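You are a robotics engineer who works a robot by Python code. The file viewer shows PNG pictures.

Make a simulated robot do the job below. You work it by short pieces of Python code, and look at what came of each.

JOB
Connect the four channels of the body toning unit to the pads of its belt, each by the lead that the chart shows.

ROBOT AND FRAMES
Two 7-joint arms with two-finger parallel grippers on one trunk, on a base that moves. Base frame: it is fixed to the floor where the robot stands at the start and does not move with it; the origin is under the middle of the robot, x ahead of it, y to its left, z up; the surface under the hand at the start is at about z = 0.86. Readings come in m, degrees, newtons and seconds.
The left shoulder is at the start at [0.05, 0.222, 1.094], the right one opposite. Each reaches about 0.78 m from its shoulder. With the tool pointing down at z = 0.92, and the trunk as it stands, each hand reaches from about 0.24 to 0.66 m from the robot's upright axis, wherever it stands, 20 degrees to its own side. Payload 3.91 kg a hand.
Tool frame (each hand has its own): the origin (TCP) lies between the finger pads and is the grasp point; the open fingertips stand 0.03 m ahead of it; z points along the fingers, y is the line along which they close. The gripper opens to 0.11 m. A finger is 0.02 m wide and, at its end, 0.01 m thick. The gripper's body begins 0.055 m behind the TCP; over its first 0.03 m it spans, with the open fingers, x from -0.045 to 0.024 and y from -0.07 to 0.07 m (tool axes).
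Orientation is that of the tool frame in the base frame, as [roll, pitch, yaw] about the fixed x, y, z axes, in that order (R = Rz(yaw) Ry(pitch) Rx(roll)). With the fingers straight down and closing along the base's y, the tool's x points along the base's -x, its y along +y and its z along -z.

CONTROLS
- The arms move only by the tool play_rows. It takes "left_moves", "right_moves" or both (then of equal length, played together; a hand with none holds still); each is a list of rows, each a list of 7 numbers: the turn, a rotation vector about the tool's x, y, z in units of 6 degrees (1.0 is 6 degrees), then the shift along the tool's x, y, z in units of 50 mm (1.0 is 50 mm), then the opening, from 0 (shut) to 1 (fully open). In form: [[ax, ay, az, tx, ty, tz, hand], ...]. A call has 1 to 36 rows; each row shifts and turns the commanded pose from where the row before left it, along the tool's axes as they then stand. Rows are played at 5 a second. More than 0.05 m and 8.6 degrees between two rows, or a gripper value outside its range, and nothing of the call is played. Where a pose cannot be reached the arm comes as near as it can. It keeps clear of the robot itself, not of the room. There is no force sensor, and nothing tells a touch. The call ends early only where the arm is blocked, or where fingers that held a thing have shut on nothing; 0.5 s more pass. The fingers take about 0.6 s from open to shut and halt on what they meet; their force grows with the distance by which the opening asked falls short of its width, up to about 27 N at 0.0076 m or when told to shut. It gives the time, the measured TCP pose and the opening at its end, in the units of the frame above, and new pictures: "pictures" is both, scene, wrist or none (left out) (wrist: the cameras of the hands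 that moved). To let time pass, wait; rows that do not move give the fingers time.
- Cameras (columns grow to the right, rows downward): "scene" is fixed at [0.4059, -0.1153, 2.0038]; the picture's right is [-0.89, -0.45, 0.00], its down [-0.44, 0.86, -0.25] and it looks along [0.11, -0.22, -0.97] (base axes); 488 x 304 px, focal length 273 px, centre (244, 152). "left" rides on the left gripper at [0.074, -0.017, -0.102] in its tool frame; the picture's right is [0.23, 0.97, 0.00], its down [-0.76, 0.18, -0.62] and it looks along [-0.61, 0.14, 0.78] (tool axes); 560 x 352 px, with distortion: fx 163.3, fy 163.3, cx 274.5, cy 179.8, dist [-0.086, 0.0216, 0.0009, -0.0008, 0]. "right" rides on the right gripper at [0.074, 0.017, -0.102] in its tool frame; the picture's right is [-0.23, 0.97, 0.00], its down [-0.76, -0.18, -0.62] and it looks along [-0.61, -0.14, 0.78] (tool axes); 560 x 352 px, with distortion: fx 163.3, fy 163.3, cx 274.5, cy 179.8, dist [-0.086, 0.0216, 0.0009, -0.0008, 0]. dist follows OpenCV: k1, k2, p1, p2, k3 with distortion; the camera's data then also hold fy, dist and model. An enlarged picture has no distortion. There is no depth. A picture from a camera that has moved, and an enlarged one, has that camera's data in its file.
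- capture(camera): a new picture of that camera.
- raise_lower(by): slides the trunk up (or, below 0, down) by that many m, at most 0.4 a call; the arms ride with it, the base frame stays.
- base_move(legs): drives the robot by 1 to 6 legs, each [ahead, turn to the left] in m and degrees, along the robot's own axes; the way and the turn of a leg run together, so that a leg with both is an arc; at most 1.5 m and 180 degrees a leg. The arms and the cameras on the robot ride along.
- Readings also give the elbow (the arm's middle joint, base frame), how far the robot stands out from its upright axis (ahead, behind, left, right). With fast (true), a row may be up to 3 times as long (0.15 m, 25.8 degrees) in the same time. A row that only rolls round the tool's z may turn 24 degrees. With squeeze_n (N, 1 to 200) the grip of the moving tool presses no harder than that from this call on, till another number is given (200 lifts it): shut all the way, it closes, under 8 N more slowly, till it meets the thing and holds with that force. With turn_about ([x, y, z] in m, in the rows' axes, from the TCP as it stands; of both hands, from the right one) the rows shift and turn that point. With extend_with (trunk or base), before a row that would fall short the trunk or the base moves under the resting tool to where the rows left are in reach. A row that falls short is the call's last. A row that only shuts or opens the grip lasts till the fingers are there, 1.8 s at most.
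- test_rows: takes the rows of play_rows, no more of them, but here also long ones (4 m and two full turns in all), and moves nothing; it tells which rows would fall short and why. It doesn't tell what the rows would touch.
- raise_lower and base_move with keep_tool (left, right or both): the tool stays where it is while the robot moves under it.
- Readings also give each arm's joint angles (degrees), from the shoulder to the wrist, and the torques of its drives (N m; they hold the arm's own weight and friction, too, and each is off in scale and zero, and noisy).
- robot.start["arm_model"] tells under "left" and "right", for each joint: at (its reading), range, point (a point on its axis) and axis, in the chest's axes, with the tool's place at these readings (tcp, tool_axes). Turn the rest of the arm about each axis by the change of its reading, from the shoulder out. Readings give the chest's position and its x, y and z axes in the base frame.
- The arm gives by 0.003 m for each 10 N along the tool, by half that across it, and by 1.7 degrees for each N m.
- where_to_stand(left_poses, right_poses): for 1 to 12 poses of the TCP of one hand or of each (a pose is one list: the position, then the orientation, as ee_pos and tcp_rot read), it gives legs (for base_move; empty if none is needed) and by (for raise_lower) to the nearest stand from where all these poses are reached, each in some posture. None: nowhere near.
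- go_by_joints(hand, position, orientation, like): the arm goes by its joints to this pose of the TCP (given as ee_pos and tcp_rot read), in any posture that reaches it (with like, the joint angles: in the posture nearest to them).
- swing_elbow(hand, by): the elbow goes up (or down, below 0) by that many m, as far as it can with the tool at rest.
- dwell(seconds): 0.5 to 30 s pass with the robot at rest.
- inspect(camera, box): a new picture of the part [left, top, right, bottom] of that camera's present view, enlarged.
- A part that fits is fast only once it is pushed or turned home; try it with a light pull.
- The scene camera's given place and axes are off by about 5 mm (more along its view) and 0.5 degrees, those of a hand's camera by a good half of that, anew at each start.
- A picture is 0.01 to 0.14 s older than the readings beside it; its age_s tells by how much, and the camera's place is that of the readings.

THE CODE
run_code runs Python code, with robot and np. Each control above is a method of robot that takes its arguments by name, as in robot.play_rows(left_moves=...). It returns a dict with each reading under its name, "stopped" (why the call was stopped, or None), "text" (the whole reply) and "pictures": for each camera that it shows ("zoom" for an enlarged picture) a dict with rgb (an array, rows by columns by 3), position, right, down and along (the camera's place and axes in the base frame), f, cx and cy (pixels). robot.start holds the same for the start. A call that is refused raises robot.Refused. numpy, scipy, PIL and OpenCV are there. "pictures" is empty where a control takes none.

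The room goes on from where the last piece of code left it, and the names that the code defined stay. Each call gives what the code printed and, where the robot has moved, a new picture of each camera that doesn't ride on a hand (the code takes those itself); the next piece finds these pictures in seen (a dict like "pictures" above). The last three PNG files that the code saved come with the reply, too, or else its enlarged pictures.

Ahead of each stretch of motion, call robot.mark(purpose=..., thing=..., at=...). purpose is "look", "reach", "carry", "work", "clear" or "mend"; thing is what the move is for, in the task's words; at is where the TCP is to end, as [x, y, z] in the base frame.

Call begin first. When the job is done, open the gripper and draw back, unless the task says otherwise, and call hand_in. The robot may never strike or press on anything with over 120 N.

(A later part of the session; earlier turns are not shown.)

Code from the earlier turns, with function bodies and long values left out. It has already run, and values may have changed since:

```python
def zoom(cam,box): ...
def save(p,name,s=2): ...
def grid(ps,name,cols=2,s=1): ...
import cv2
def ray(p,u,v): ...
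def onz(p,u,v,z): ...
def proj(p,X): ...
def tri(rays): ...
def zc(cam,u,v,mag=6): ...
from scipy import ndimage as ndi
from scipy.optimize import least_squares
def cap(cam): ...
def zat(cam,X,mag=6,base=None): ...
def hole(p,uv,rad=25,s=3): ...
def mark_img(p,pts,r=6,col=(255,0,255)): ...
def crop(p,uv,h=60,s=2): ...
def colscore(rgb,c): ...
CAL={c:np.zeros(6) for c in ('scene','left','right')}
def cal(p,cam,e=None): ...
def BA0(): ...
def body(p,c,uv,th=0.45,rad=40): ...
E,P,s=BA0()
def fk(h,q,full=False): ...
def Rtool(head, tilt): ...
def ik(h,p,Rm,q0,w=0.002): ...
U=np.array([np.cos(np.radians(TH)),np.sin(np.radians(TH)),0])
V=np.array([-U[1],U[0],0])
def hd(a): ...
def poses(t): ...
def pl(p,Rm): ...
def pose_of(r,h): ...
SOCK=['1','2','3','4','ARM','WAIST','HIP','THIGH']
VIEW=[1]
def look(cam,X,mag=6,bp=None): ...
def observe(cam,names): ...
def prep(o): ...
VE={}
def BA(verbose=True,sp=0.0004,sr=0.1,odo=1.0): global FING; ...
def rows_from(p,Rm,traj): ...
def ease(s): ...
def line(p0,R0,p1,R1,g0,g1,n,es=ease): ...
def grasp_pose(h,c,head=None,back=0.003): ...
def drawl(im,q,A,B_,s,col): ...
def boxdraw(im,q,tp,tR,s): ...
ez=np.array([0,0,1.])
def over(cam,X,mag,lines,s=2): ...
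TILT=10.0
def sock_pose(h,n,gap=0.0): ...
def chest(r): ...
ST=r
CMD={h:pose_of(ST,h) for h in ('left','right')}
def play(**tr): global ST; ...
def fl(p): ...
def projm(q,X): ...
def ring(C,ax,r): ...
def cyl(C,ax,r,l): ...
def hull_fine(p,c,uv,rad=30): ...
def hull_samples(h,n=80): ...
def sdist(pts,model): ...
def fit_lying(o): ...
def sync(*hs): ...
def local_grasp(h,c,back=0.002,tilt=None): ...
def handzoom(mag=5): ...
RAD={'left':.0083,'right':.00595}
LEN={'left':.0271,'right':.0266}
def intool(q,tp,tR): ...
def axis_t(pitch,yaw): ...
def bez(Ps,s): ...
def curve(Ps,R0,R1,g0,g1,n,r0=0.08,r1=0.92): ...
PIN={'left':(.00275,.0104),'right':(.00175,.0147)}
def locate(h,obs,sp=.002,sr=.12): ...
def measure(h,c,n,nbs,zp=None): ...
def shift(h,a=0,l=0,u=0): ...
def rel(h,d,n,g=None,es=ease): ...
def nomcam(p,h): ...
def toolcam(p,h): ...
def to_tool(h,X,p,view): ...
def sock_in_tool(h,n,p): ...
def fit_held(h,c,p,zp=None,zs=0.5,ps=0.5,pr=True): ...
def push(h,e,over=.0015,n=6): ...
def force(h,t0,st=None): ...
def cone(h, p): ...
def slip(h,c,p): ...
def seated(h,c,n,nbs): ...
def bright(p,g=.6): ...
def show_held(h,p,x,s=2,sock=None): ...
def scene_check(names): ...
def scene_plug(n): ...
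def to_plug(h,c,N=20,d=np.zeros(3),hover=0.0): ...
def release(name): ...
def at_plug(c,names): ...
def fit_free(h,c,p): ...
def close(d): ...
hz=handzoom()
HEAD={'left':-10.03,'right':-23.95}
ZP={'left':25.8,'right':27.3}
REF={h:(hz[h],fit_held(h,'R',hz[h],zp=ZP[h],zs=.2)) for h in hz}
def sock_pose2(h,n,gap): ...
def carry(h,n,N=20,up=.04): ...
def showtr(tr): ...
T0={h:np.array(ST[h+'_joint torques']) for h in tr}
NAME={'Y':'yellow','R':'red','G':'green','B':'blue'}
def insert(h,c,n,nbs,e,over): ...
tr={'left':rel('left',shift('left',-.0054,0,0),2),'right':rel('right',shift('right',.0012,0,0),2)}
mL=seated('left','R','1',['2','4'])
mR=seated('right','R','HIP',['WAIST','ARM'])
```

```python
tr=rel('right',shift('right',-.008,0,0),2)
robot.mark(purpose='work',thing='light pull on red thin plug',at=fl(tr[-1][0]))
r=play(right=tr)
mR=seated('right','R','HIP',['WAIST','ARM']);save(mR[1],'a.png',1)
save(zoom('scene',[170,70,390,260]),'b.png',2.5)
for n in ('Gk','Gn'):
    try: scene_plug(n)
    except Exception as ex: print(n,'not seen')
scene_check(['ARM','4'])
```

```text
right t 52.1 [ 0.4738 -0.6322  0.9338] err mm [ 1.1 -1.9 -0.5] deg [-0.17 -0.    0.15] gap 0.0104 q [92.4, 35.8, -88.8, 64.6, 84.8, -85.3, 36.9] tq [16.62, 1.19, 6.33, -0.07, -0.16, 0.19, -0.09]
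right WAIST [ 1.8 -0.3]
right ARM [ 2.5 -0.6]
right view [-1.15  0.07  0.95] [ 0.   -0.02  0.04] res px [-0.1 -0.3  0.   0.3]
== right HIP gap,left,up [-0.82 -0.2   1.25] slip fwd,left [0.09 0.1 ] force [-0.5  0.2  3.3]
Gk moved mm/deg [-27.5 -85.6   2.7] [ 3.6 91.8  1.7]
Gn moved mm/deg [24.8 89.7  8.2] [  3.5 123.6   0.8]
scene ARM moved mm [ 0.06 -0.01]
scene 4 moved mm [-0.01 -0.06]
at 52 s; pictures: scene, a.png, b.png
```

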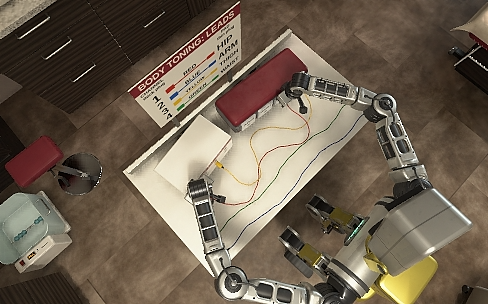

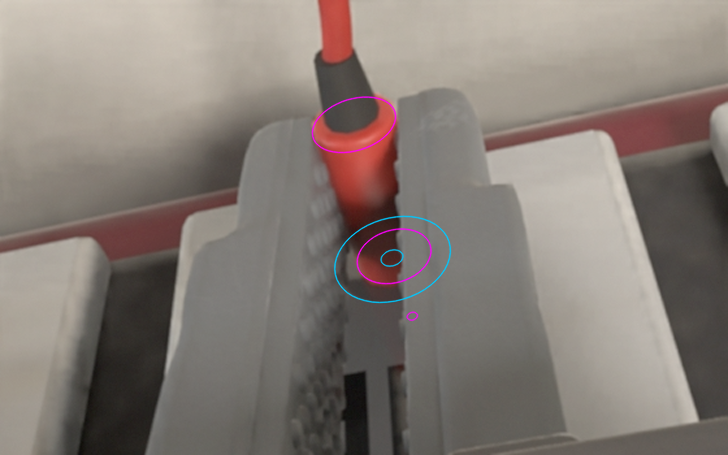

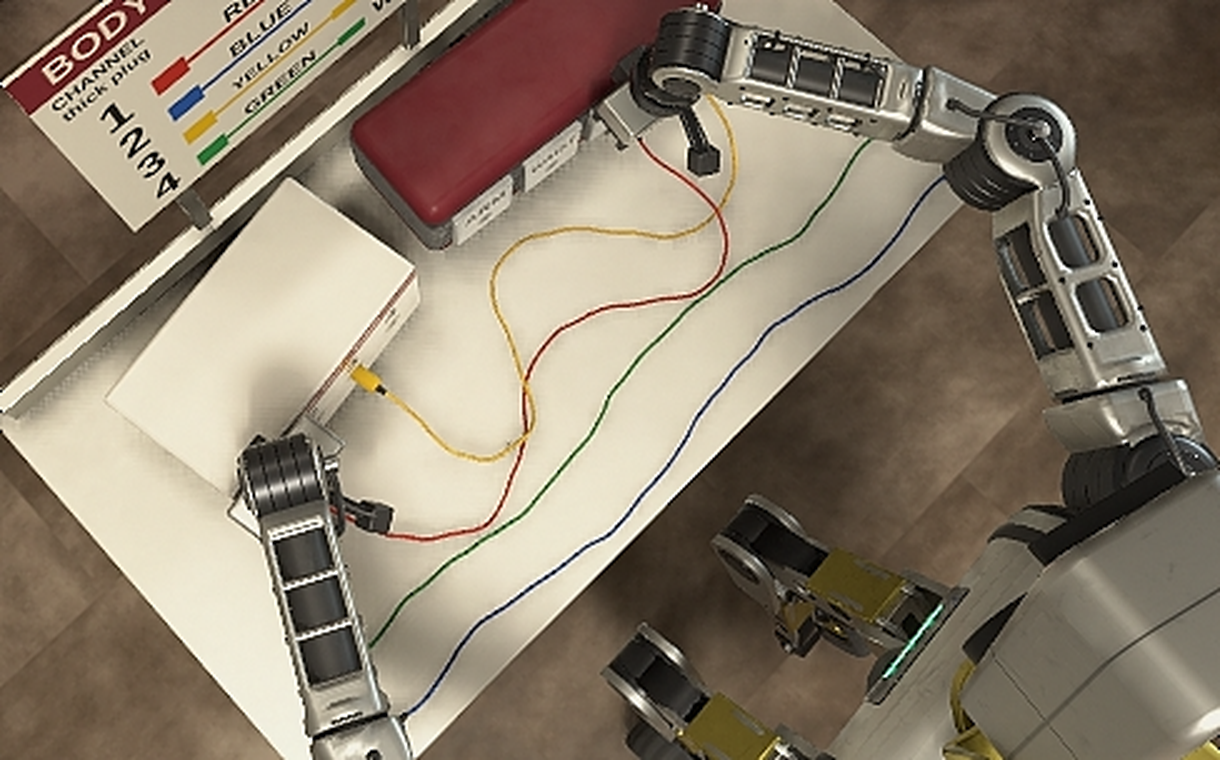

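```python
r=play(right=rel('right',shift('right',-.001,0,0),1))
mR=seated('right','R','HIP',['WAIST','ARM'])
assert mR[0][0]+.95*mR[0][2]<.0008
r=release('red')
assert ST['left_finger_gap']>.028 and ST['right_finger_gap']>.024
rz=handzoom();grid([bright(rz['left']),bright(rz['right'])],'a.png',s=1.3)
tr={h:to_plug(h,'G',20,hover=-.0005) for h in ('left','right')}
assert showtr(tr)
robot.mark(purpose='reach',thing='green lead, both plugs',at=fl(tr['left'][-1][0]))
r=play(**tr)
hz=handzoom();grid([hz['left'],hz['right'],cap('left'),cap('right')],'b.png',s=1.3)
IT=at_plug('G',{'left':['Gk','Bk'],'right':['Gn','Bn']})
for h in hz: fit_free(h,'G',hz[h])
```

```text
right t 52.5 [ 0.4733 -0.6298  0.9343] err mm [ 1.6  0.1 -0. ] deg [-0.07 -0.1   0.15] gap 0.0104 q [92.4, 36.1, -88.7, 65.1, 84.7, -85.0, 37.1] tq [15.36, 1.57, 5.44, 0.02, 0.0, -0.52, 0.0]
right WAIST [0.7 0.6]
right ARM [1.4 0.4]
right view [-0.08 -0.8   0.95] [ 0.01 -0.02  0.02] res px [ 0.  -0.2 -0.   0.2]
== right HIP gap,left,up [-0.64 -0.06  1.11] slip fwd,left [0.07 0.13] force [-3.4 -1.1  2. ]
left t 54.0 [ 0.6163 -0.1408  0.9327] err mm [-0.3  1.6  0.6] deg [-0.11  0.1  -0.03] gap 0.0343 q [103.1, 32.4, -109.7, 64.5, -80.6, 75.7, -143.5] tq [15.04, -0.97, 5.15, -1.41, -0.17, -0.12, -0.02]
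right t 54.0 [ 0.4716 -0.6295  0.9349] err mm [-1.1  0.8  0.6] deg [-0.21 -0.1  -0.05] gap 0.0297 q [92.5, 36.3, -88.7, 65.5, 84.7, -85.2, 37.2] tq [14.65, 1.16, 5.25, -0.61, -0.13, 0.14, -0.06]
[[0.626, 0.072, 0.945], [0.619, 0.073, 0.961], [0.602, 0.08, 0.976], [0.572, 0.095, 0.985], [0.535, 0.118, 0.985], [0.501, 0.142, 0.974], [0.477, 0.158, 0.954], [0.466, 0.166, 0.93], [0.463, 0.168, 0.907], [0.463, 0.168, 0.892]]
6.924828712899389 22.445441428029486
[[0.654, -0.436, 0.947], [0.646, -0.44, 0.963], [0.627, -0.457, 0.978], [0.595, -0.494, 0.987], [0.553, -0.547, 0.986], [0.513, -0.6, 0.975], [0.486, -0.638, 0.954], [0.474, -0.655, 0.93], [0.471, -0.66, 0.907], [0.471, -0.66, 0.891]]
7.2623609844115276 34.86930164470316
every row is in reach
left t 59.0 [0.4924 0.0053 0.8925] err mm [-0.2  1.7  0.9] deg [ 0.18 -0.2  -0.13] gap 0.0343 q [113.5, 60.6, -123.0, 102.4, -89.9, 81.5, -53.7] tq [10.72, -2.29, 5.62, -0.62, -0.2, 0.09, -0.05]
right t 59.0 [ 0.2232 -0.7788  0.8919] err mm [0.3 0.5 0.7] deg [-0.3   0.1   0.01] gap 0.0297 q [88.5, 80.7, -91.2, 98.6, 80.0, -90.6, 110.8] tq [7.55, 0.69, 5.8, -0.18, -0.22, -0.04, 0.0]
left Gk [ 0.4 -1.2]
left Bk [ 0.5 -1.1]
Gk [494.52   9.25  71.45   8.14  27.31   1.04]
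Bk [425.46  28.28  70.73   8.43  26.89   0.77]
left view [-0.1   0.39 -0.76] [-0.02  0.01  0.03] res px [-0.3 -0.3  0.3  0.4]
== left plug in tool [-0.576  -0.4912 26.5189]
right Gn [-1.5 -1.2]
right Bn [-1.8 -1.1]
Gn [ 219.88 -784.72   70.92    5.84   26.55    1.21]
Bn [ 135.59 -772.64   69.97    6.     26.23    1.28]
right view [ 1.08  0.25 -0.23] [-0.03  0.05 -0.06] res px [ 0.1 -0.5  0.1  0.6]
== right plug in tool [-2.8452 -0.8338 27.6393]
left free [-1.2  -0.23 27.68  0.3 ] 1.02
right free [-3.79 -1.04 29.11 -0.25] 1.11
at 59 s; pictures: scene, a.png, b.png, c.png
```

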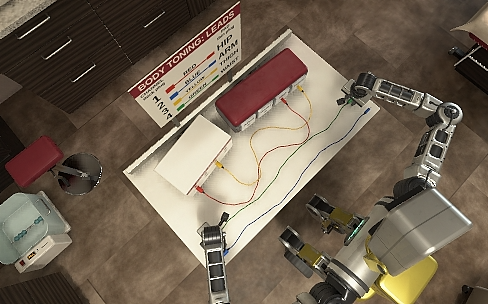

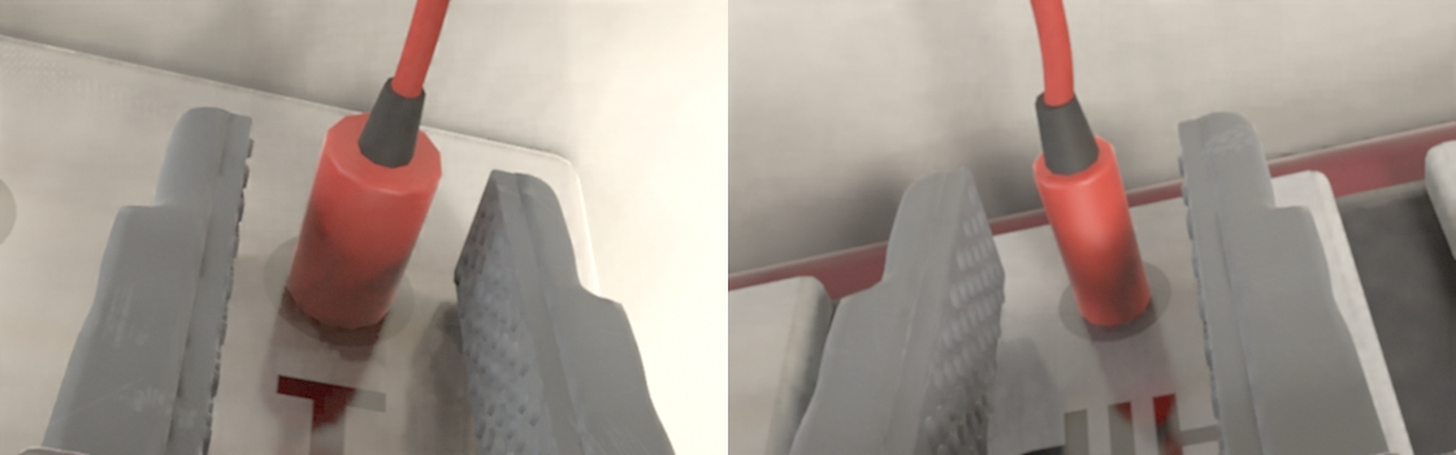

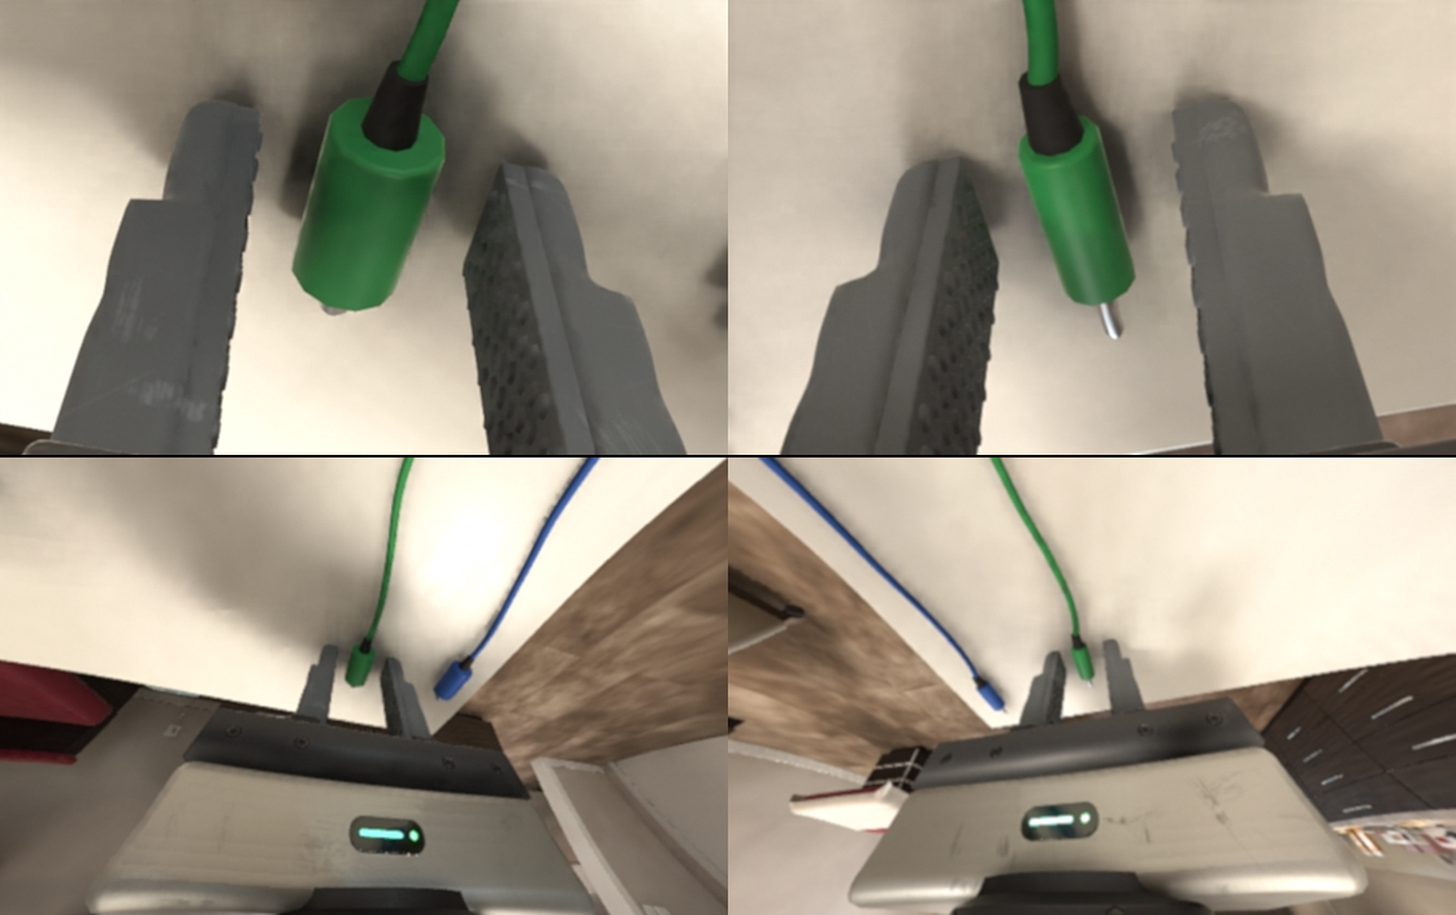

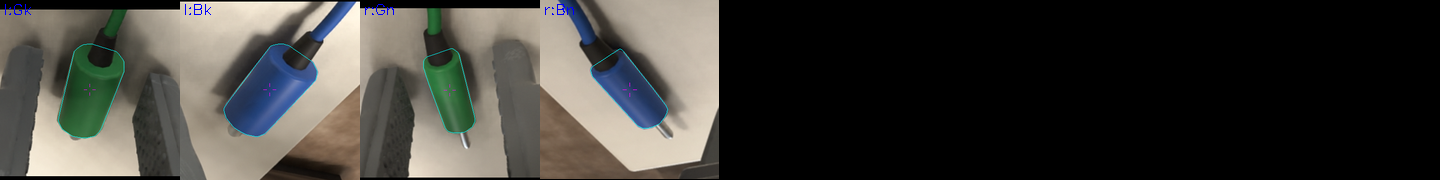

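```python
r=close({'left':[1.0,-.4,1.2],'right':[0,-.5,.8]})
hz=handzoom();grid([hz['left'],hz['right']],'b.png',s=1.3)
for h,n,m in (('left','Gk','Bk'),('right','Gn','Bn')):
    fit_held(h,'G',hz[h],zs=10,ps=.1)
    o,t=observe(h,[m]);[fit_lying(k) for k in o];locate(h,o,sp=.001);print(to_tool(h,P[n],o[0]['p'],VIEW[0])*1e3)
ZP={'left':25.4,'right':26.8};REF={h:(hz[h],fit_held(h,'G',hz[h],zp=ZP[h],zs=.2)) for h in hz}
def carry(h,n,N=20,up=.04,back=.07):
    p0,R0=CMD[h];p1,R1=sock_pose2(h,n,.005);a=hd(HEAD[h])
    return curve([p0,p0+ez*.06,p0+ez*(.06+up)+U*.04,p1-a*back+ez*(up+.01),p1-a*.035+ez*.012,p1],R0,R1,0,0,N,.08,.85)
tr={'left':carry('left','4',22,.05),'right':carry('right','WAIST',22,.05)}
showtr({h:t+[(t[-1][0]+shift(h,.028),t[-1][1],0)] for h,t in tr.items()})
```

```text
left t 59.7 [0.4921 0.005  0.8919] err mm [-0.6  2.2  1.7] deg [ 0.18 -0.2  -0.13] gap 0.0153 q [113.3, 60.5, -123.0, 102.5, -90.0, 81.3, -53.4] tq [10.21, -3.11, 5.07, -0.7, -0.15, 0.02, -0.07]
right t 59.7 [ 0.2229 -0.7786  0.8915] err mm [0.5 0.7 1. ] deg [-0.3   0.1   0.01] gap 0.0107 q [88.4, 80.7, -91.2, 98.6, 80.0, -90.6, 110.9] tq [7.72, 0.39, 5.36, -0.85, -0.25, 0.1, -0.11]
left held [-2.42 -0.1  25.98 10.   -0.01] rms px 0.94 75
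left Bk [ 0.8 -1.4]
left view [0.01 0.71 0.02] [-0.03  0.    0.01] res px [0.  0.1]
[-2.2276 -0.9082 25.3386]
right held [-3.11 -0.01 27.07 10.    0.46] rms px 1.69 53
right Bn [-1.9 -1. ]
right view [0.88 0.44 0.37] [-0.02  0.05 -0.01] res px [0.2 0.1]
[-2.5103 -0.1171 26.9516]
left held [-2.12 -0.24 25.43 10.06 -0.16] rms px 0.96 75
right held [-2.98  0.05 26.81  9.99  0.53] rms px 1.69 53
[[0.464, 0.167, 0.904], [0.469, 0.163, 0.924], [0.48, 0.147, 0.946], [0.499, 0.111, 0.964], [0.524, 0.055, 0.974], [0.552, -0.009, 0.975], [0.579, -0.064, 0.967], [0.602, -0.098, 0.955], [0.62, -0.112, 0.944], [0.634, -0.114, 0.936], [0.642, -0.113, 0.932]]
5.9687602886151305 35.01333012938132
[[0.471, -0.66, 0.904], [0.476, -0.655, 0.924], [0.487, -0.638, 0.946], [0.505, -0.597, 0.964], [0.529, -0.535, 0.975], [0.557, -0.463, 0.975], [0.583, -0.402, 0.968], [0.606, -0.362, 0.956], [0.624, -0.346, 0.945], [0.637, -0.342, 0.937], [0.645, -0.342, 0.933]]
6.259691559532328 38.29842655748983
every row is in reach
at 60 s; pictures: scene, b.png
```

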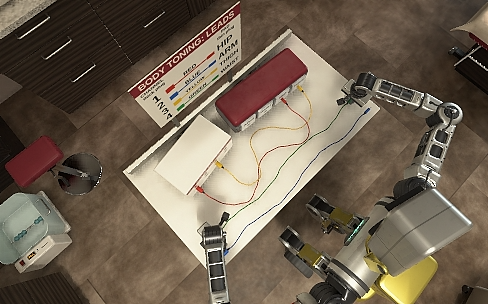

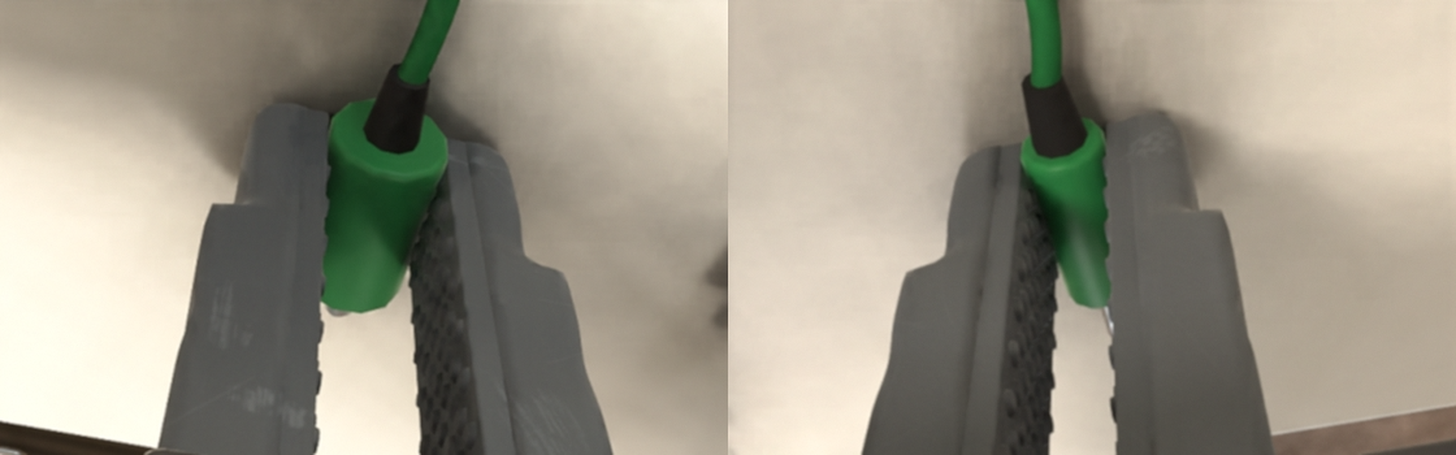

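```python
robot.mark(purpose='carry',thing='green lead to channel 4 and WAIST pad',at=fl(tr['left'][-1][0]))
r=play(**tr)
T0={h:np.array(ST[h+'_joint torques']) for h in tr}
grid([cap('left'),cap('right')],'c.png',s=1.3)
mL=seated('left','G','4',['2','ARM']);mR=seated('right','G','WAIST',['ARM'])
grid([mL[1],mR[1]],'a.png');grid(mL[2]+mR[2],'b.png',cols=8)
```

```text
left t 64.5 [ 0.5639 -0.3192  0.9333] err mm [-3.1  1.8  0.8] deg [ 0.08 -0.1  -0.13] gap 0.0153 q [100.7, 7.2, -106.0, 52.9, -80.4, 78.4, -129.2] tq [16.15, 0.75, 4.41, -1.18, -0.22, -0.14, 0.01]
right t 64.5 [ 0.4938 -0.5394  0.9362] err mm [ 0.4 -0.9  2.7] deg [-0.19 -0.1   0.05] gap 0.0107 q [93.8, 26.4, -90.4, 66.2, 85.3, -85.5, 47.9] tq [15.07, 0.32, 5.35, -0.67, -0.26, 0.22, -0.1]
left 2 [-1.4  0.2]
left ARM [-2.3 -0. ]
left view [ 1.61 -0.14  0.6 ] [-0.    0.03 -0.  ] res px [ 0. -0.  0.  0.]
== left 4 gap,left,up [17.32 -0.32 -0.22] slip fwd,left [0.1  0.24] force [0. 0. 0.]
right ARM [-0.1  0.2]
right view [ 0.05 -0.22 -0.05] [ 0.  0. -0.] res px [ 0. -0.]
== right WAIST gap,left,up [17.66  1.29 -0.6 ] slip fwd,left [0.03 0.12] force [0. 0. 0.]
at 64 s; pictures: scene, c.png, a.png, b.png
```

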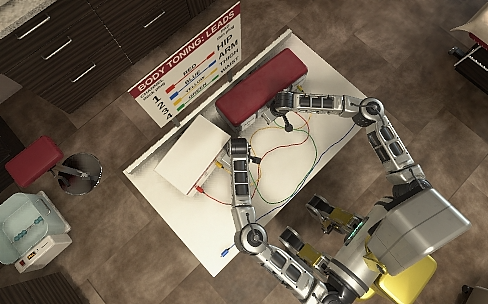

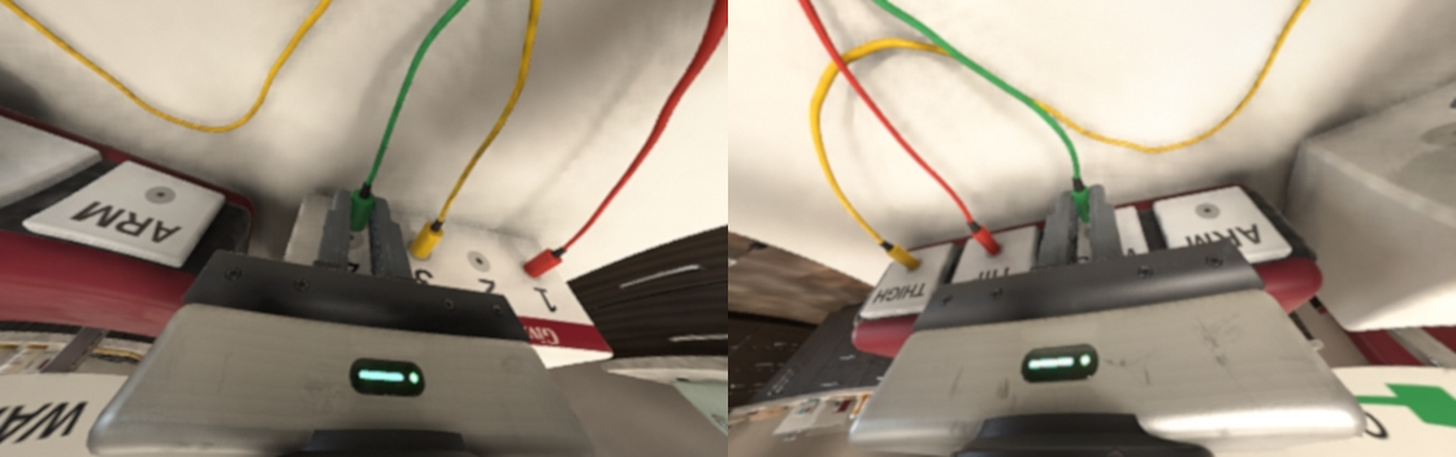

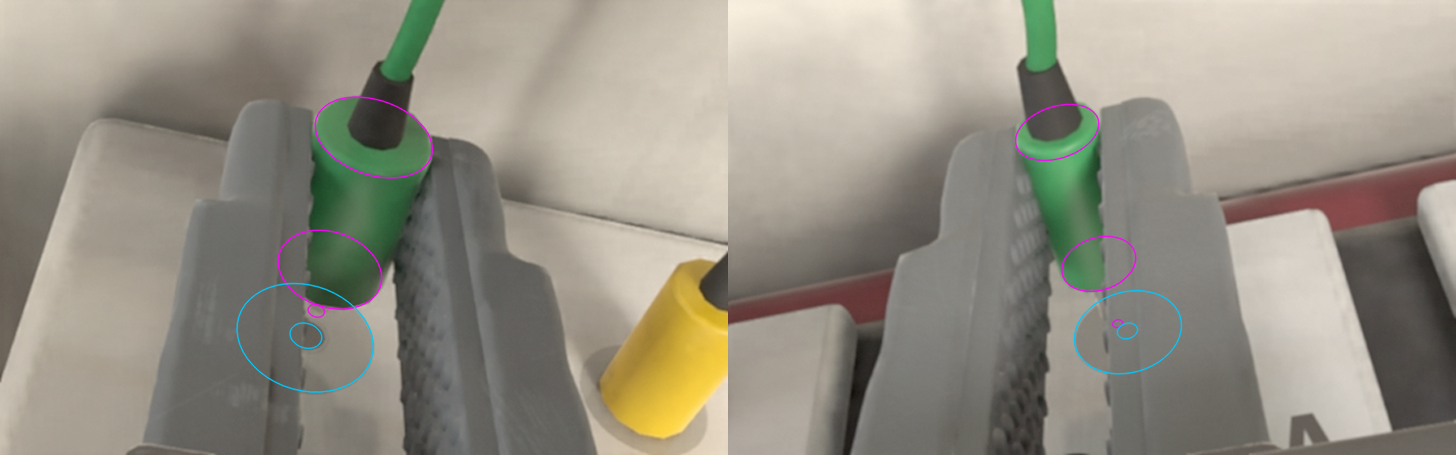

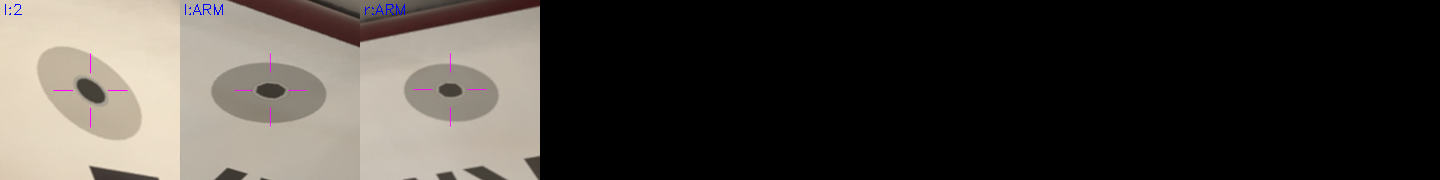

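```python
RR={'k':.0118,'n':.0093}
def ring_obs(cam,n,free=False):
    kind='k' if len(n)==1 else 'n';nrm=hd(HEAD['left' if kind=='k' else 'right']);lf=np.cross(ez,nrm);p=look(cam,P[n],6)
    if p is None: return None,None
    q=cal(p,cam,CAL[cam]+VE.get((cam,VIEW[0]),np.zeros(6)));f_=p['rgb'].astype(float);g=ndi.gaussian_filter(f_.mean(2),.8);sat=ndi.gaussian_filter((f_.max(2)-f_.min(2))/(f_.max(2)+5),.8)
    c=np.zeros(2);r0=RR[kind]
    for it,w in enumerate((.0028,.0012)):
        pts=[];rs=np.linspace(r0-w,r0+w,57)
        for a_ in np.linspace(0,2*np.pi,90,endpoint=False):
            d=np.array([np.cos(a_),np.sin(a_)]);xy=c+np.outer(rs,d);uv=projm(q,P[n]+np.outer(xy[:,0],lf)+np.outer(xy[:,1],ez))-.5
            pr=ndi.map_coordinates(g,uv.T[::-1],order=1);sa=ndi.map_coordinates(sat,uv.T[::-1],order=1)
            gr=ndi.gaussian_filter1d(pr,2,order=1);k=int(np.argmax(np.where(sa<.3,gr,-9)));m=int(.0006/(rs[1]-rs[0]))
            if k-m<0 or k+m>=len(rs) or sa[k-m:k+m].max()>.3 or pr[k+m]<30: continue
            if .55<pr[k-m]/pr[k+m]<.92: pts.append(xy[k])
        pts=np.array(pts)
        s=least_squares(lambda x:(np.linalg.norm(pts*1e3-x[:2],axis=1)-(x[2] if free else r0*1e3))/.08,np.r_[c*1e3+.01,r0*1e3],loss='cauchy' if it else 'soft_l1');c=s.x[:2]/1e3
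    uv=proj(q,P[n]+c[0]*lf+c[1]*ez);print(cam,n,'ring',np.round(s.x,2),len(pts),'inl',int((np.abs(s.fun)<2).sum()))
    im=bright(p,.7)['rgb'].copy()
    for u,v in projm(q,P[n]+np.outer(pts[:,0],lf)+np.outer(pts[:,1],ez)):
        if 0<=v<im.shape[0] and 0<=u<im.shape[1]: im[int(v),int(u)]=(255,0,255)
    return dict(cam=cam,p=p,uv=uv,n=n,view=VIEW[0],sig=1.),crop({'rgb':im},uv,100,1.8)
o,t=ring_obs('right','ARM',True);o2,t2=ring_obs('left','2',True);o3,t3=ring_obs('right','HIP',True);o4,t4=ring_obs('right','THIGH',True);o5,t5=ring_obs('left','1',True);o6,t6=ring_obs('left','3',True)
grid([t,t2,t3,t4,t5,t6],'a.png',cols=3)
```

```text
right ARM ring [-0.2   0.43  9.11] 90 inl 90
left 2 ring [-0.59  0.29 12.04] 90 inl 89
right HIP ring [0.42 0.51 9.09] 66 inl 66
right THIGH ring [1.06 0.8  9.05] 66 inl 65
left 1 ring [-0.51  0.21 12.07] 65 inl 64
left 3 ring [-0.4   0.21 12.04] 53 inl 52
at 64 s; pictures: a.png
```

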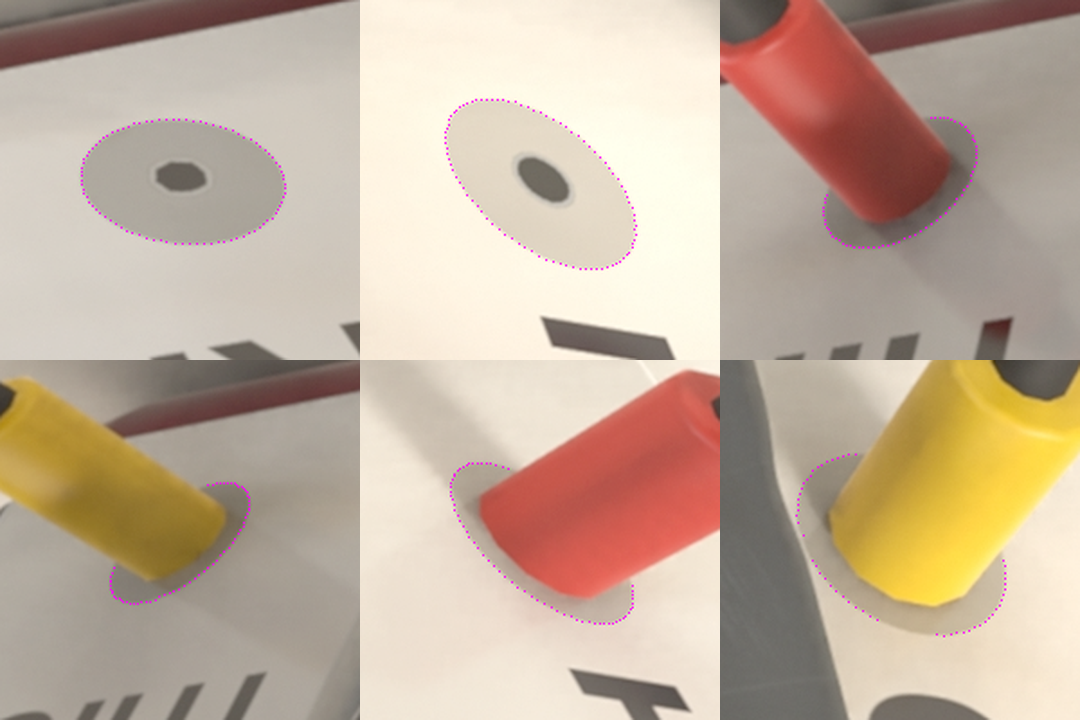

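```python
RR={'k':.01205,'n':.0091};RING={'left':.01205,'right':.0091}
for n in SOCK: P['r'+n]=P[n]+.00045*hd(HEAD['left' if len(n)==1 else 'right'])
_observe=observe
def observe(cam,names):
    o,t=_observe(cam,[n for n in names if n[0]!='r'])
    rn=[n for n in names if n[0]=='r']
    if rn and o and (cam,VIEW[0]) not in VE: locate(cam,o)
    for n in rn:
        try:
            k,tt=ring_obs(cam,n[1:])
            if k: k['n']=n;o.append(k)
        except Exception as ex: print(n,'ring failed')
    return o,t
mL=seated('left','G','4',['2','ARM','r1']);mR=seated('right','G','WAIST',['ARM','rHIP','rTHIGH'])
grid([mL[1],mR[1]],'a.png');save(zoom('scene',[170,70,390,260]),'b.png',2.5)
```

```text
left 2 [-1.4  0.2]
left ARM [-2.3 -0. ]
left 1 ring [-0.52  0.22 12.05] 65 inl 64
left view [ 1.62 -0.11  0.61] [-0.    0.02  0.01] res px [ 0.1 -0.3  0.   0.  -0.1  0.2]
== left 4 gap,left,up [17.3  -0.32 -0.24] slip fwd,left [0.1  0.24] force [0. 0. 0.]
right ARM [-0.1  0.2]
right HIP ring [0.41 0.5  9.1 ] 66 inl 65
right THIGH ring [1.02 0.76 9.1 ] 66 inl 61
right view [ 0.06 -0.27 -0.07] [ 0.01 -0.01  0.04] res px [-0.   0.   0.1  0.2 -0.1 -0.3]
== right WAIST gap,left,up [17.71  1.28 -0.56] slip fwd,left [0.04 0.11] force [0. 0. 0.]
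at 64 s; pictures: a.png, b.png
```

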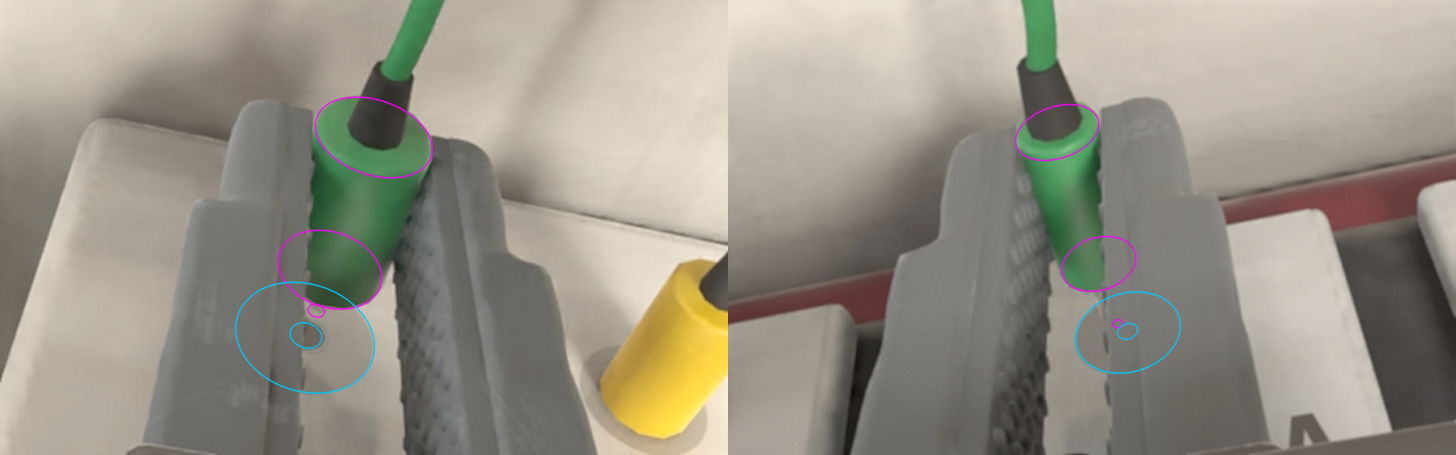

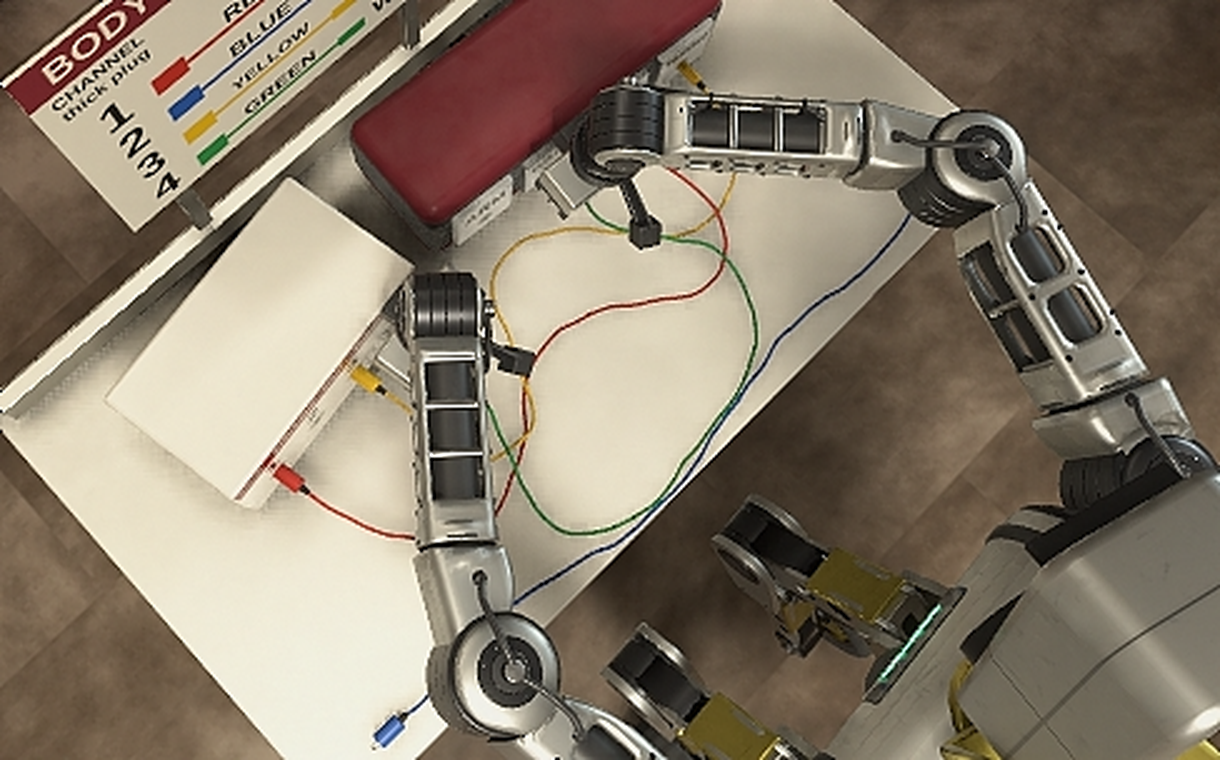

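```python
NL=['2','ARM','r1'];NR=['ARM','rHIP','rTHIGH']
mL=insert('left','G','4',NL,np.array([17.3,-.6,-.3])/1e3,.0044)
m=seated('right','G','WAIST',NR);e=m[0]+np.array([0,-.0001,-.0002])
mR=insert('right','G','WAIST',NR,e,.0066)
grid([mL[1],mR[1]],'a.png')
```

```text
left t 65.5 [ 0.5758 -0.323   0.9337] err mm [-2.9  0.7  1.5] deg [-0.06  0.   -0.32] gap 0.0153 q [99.6, 4.7, -105.7, 46.7, -80.0, 79.1, -132.7] tq [15.97, 0.34, 4.17, -1.99, -0.48, -0.86, -0.07]
left 2 [-0.3  1.3]
left ARM [-2.7  0.8]
left view [ 1.12 -1.16  1.41] [0.01 0.02 0.  ] res px [-0.  -0.   0.1 -0. ]
left 1 ring [-0.61  0.32 12.05] 64 inl 63
left view [ 1.15 -1.14  1.43] [0.01 0.01 0.01] res px [ 0.1 -0.2  0.  -0.  -0.1  0.1]
== left 4 gap,left,up [ 6.45  0.42 -0.15] slip fwd,left [0.14 0.22] force [ 3.6 -1.6 -1.7]
left t 66.6 [ 0.5838 -0.3229  0.9335] err mm [-4.5  2.5  1.3] deg [-0.09  0.6   0.07] gap 0.0153 q [98.6, 2.4, -105.3, 41.1, -79.6, 80.1, -136.1] tq [15.79, 1.35, 3.02, -2.88, -1.46, -2.45, -0.04]
left 2 [-0.7  0.8]
left ARM [-1.5  0.6]
left view [ 0.93 -0.73  0.48] [ 0.01  0.02 -0.  ] res px [ 0. -0.  0. -0.]
left 1 ring [-0.38  0.27 12.05] 64 inl 62
left view [ 1.07 -0.68  0.53] [ 0.01 -0.02  0.01] res px [ 0.4 -0.2 -0.   0.  -0.4  0.2]
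== left 4 gap,left,up [-0.4   0.5  -0.15] slip fwd,left [0.11 0.24] force [13.  -3.2 -5.8]
right ARM [0.2 0.1]
right view [-0.17 -0.09  0.09] [ 0. -0. -0.] res px [-0. -0.]
right HIP ring [-0.49  0.44  9.1 ] 66 inl 64
right THIGH ring [-0.43  0.44  9.1 ] 65 inl 62
right view [ 0.32 -0.19  0.81] [-0.   -0.02  0.  ] res px [-0.1  0.   0.2 -0.1 -0.2  0. ]
== right WAIST gap,left,up [18.79  1.26 -1.67] slip fwd,left [0.02 0.1 ] force [-0.5  0.1  0.2]
right t 67.7 [ 0.5014 -0.5422  0.9341] err mm [-0.8 -1.   2.5] deg [-0.27 -0.2   0.15] gap 0.0107 q [93.4, 24.9, -90.2, 62.9, 85.2, -85.3, 46.2] tq [15.47, 1.33, 4.88, -0.8, -0.47, 0.43, -0.04]
right ARM [ 1.6 -1. ]
right view [-1.07  0.87  0.76] [-0.01 -0.02  0.  ] res px [-0.  0.]
right HIP ring [1.13 0.41 9.1 ] 67 inl 67
right THIGH ring [1.6  0.22 9.1 ] 60 inl 55
right view [-1.46  0.98  0.14] [-0.01 -0.01 -0.02] res px [-0.   0.1 -0.2 -0.2  0.1  0.2]
== right WAIST gap,left,up [11.01 -0.37 -0.08] slip fwd,left [0.04 0.08] force [ 1.5 -0.1 -0.6]
right t 69.0 [ 0.5132 -0.5453  0.9351] err mm [-3.9  2.5  3.5] deg [0.03 0.6  0.15] gap 0.0107 q [93.2, 21.7, -89.9, 56.0, 85.6, -85.9, 42.4] tq [17.26, 0.79, 5.14, -3.05, -1.95, 3.06, -0.13]
right ARM [-0.1 -0.4]
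right view [0.1  0.42 0.02] [-0.  0.  0.] res px [0. 0.]
right HIP ring [0.83 0.66 9.1 ] 66 inl 63
right THIGH ring [1.71 0.85 9.1 ] 55 inl 50
right view [ 0.    0.39 -0.25] [-0.   -0.02  0.04] res px [-0.   0.1  0.1  0.1 -0.2 -0.2]
== right WAIST gap,left,up [-0.16 -0.39 -0.15] slip fwd,left [0.   0.07] force [15.7  2.8 -2.8]
at 69 s; pictures: scene, a.png
```

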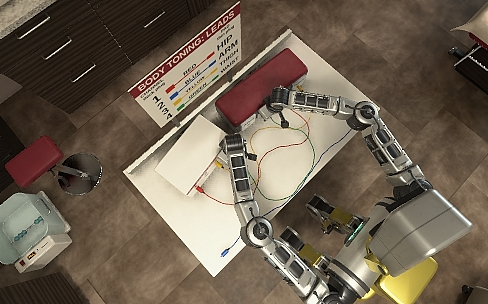

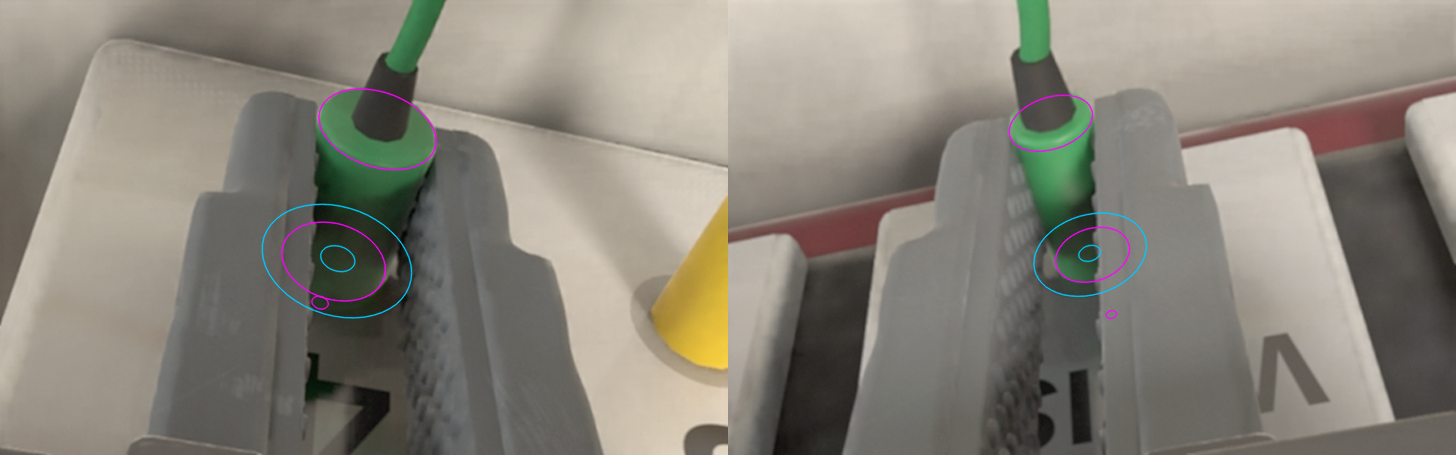

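```python
tr={'left':rel('left',shift('left',-.0056,0,0),2),'right':rel('right',shift('right',-.0085,0,0),2)}
robot.mark(purpose='work',thing='light pull on both green plugs',at=fl(tr['left'][-1][0]))
r=play(**tr)
mL=seated('left','G','4',NL);mR=seated('right','G','WAIST',NR)
grid([mL[1],mR[1]],'a.png');save(zoom('scene',[170,70,390,280]),'b.png',2.5)
def seat_fit(cam,n,c):
    h='left' if len(n)==1 else 'right';nrm=hd(HEAD[h]);lf=np.cross(ez,nrm);C=P[n]-nrm*LEN[h]/2;p=look(cam,C,6);q=cal(p,cam,CAL[cam]+VE.get((cam,VIEW[0]),np.zeros(6)))
    pts=hull_samples(hull_fine(p,c,proj(q,C)),120)
    def mdl(x): return projm(q,cyl(C-nrm*x[0]/1e3,hd(HEAD[h]+x[1])*np.cos(np.radians(x[2]))+ez*np.sin(np.radians(x[2])),x[3]/1e3,x[4]/1e3))
    s=least_squares(lambda x:np.r_[sdist(pts,mdl(x)),x[1]*3,x[2]*3],[.01,.01,.01,RAD[h]*1e3,LEN[h]*1e3],loss='soft_l1');print('seat',cam,n,c,np.round(s.x,2),np.sqrt((s.fun**2).mean()).round(2))
    im=bright(p,.7)['rgb'].copy();cv2.polylines(im,[np.round(pts-.5).astype(np.int32)],True,(0,255,255));return {'rgb':im}
grid([seat_fit('right','HIP','R'),seat_fit('right','THIGH','Y'),seat_fit('left','1','R'),seat_fit('left','3','Y')],'c.png',s=1.2)
```

```text
left t 69.8 [ 0.5836 -0.3227  0.9331] err mm [0.8 1.7 0.9] deg [ 0.08 -0.2  -0.13] gap 0.0152 q [99.1, 3.7, -105.5, 43.9, -80.1, 79.1, -134.5] tq [15.01, 0.82, 3.28, -1.03, -0.16, -0.19, 0.05]
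right t 69.8 [ 0.5127 -0.5452  0.9346] err mm [ 3.4 -0.9  3. ] deg [-0.29 -0.5   0.05] gap 0.0107 q [93.2, 23.3, -89.8, 59.3, 84.7, -85.1, 44.2] tq [13.32, 0.61, 4.29, 0.31, 0.17, -0.04, -0.02]
left 2 [-0.5  1.6]
left ARM [-1.4  0.8]
left view [ 0.74 -1.17  0.61] [ 0.03  0.02 -0.1 ] res px [ 0.1 -0.3 -0.   0.2]
left 1 ring [-0.55  0.26 12.05] 64 inl 62
left view [ 0.78 -1.14  0.63] [ 0.03  0.01 -0.09] res px [ 0.2 -0.6 -0.   0.2 -0.2  0.2]
== left 4 gap,left,up [-0.4   0.38 -0.1 ] slip fwd,left [0.08 0.26] force [ 0.6 -0.2 -3.2]
right ARM [1.3 0. ]
right view [-0.9  -0.12  0.53] [ 0.   -0.01 -0.  ] res px [-0. -0.]
right HIP ring [-0.73  0.57  9.1 ] 67 inl 66
right THIGH ring [-0.63  0.78  9.1 ] 54 inl 53
right view [-0.28 -0.36  1.48] [ 0.   -0.02  0.03] res px [-0.1  0.   0.2  0.1 -0.2 -0.2]
== right WAIST gap,left,up [ 0.03 -0.26 -0.11] slip fwd,left [0.01 0.08] force [-1.7  0.5 -3.1]
seat right HIP R [ 2.77 -4.49 28.9  50.89 -0.  ] 20.07
seat right THIGH Y [-0.35 -0.05  0.89  5.85 27.44] 1.9
seat left 1 R [-0.36 -0.17  0.03  8.33 27.5 ] 1.11
seat left 3 Y [-0.53  0.2   1.05  8.32 27.45] 0.97
at 70 s; pictures: scene, a.png, b.png, c.png
```

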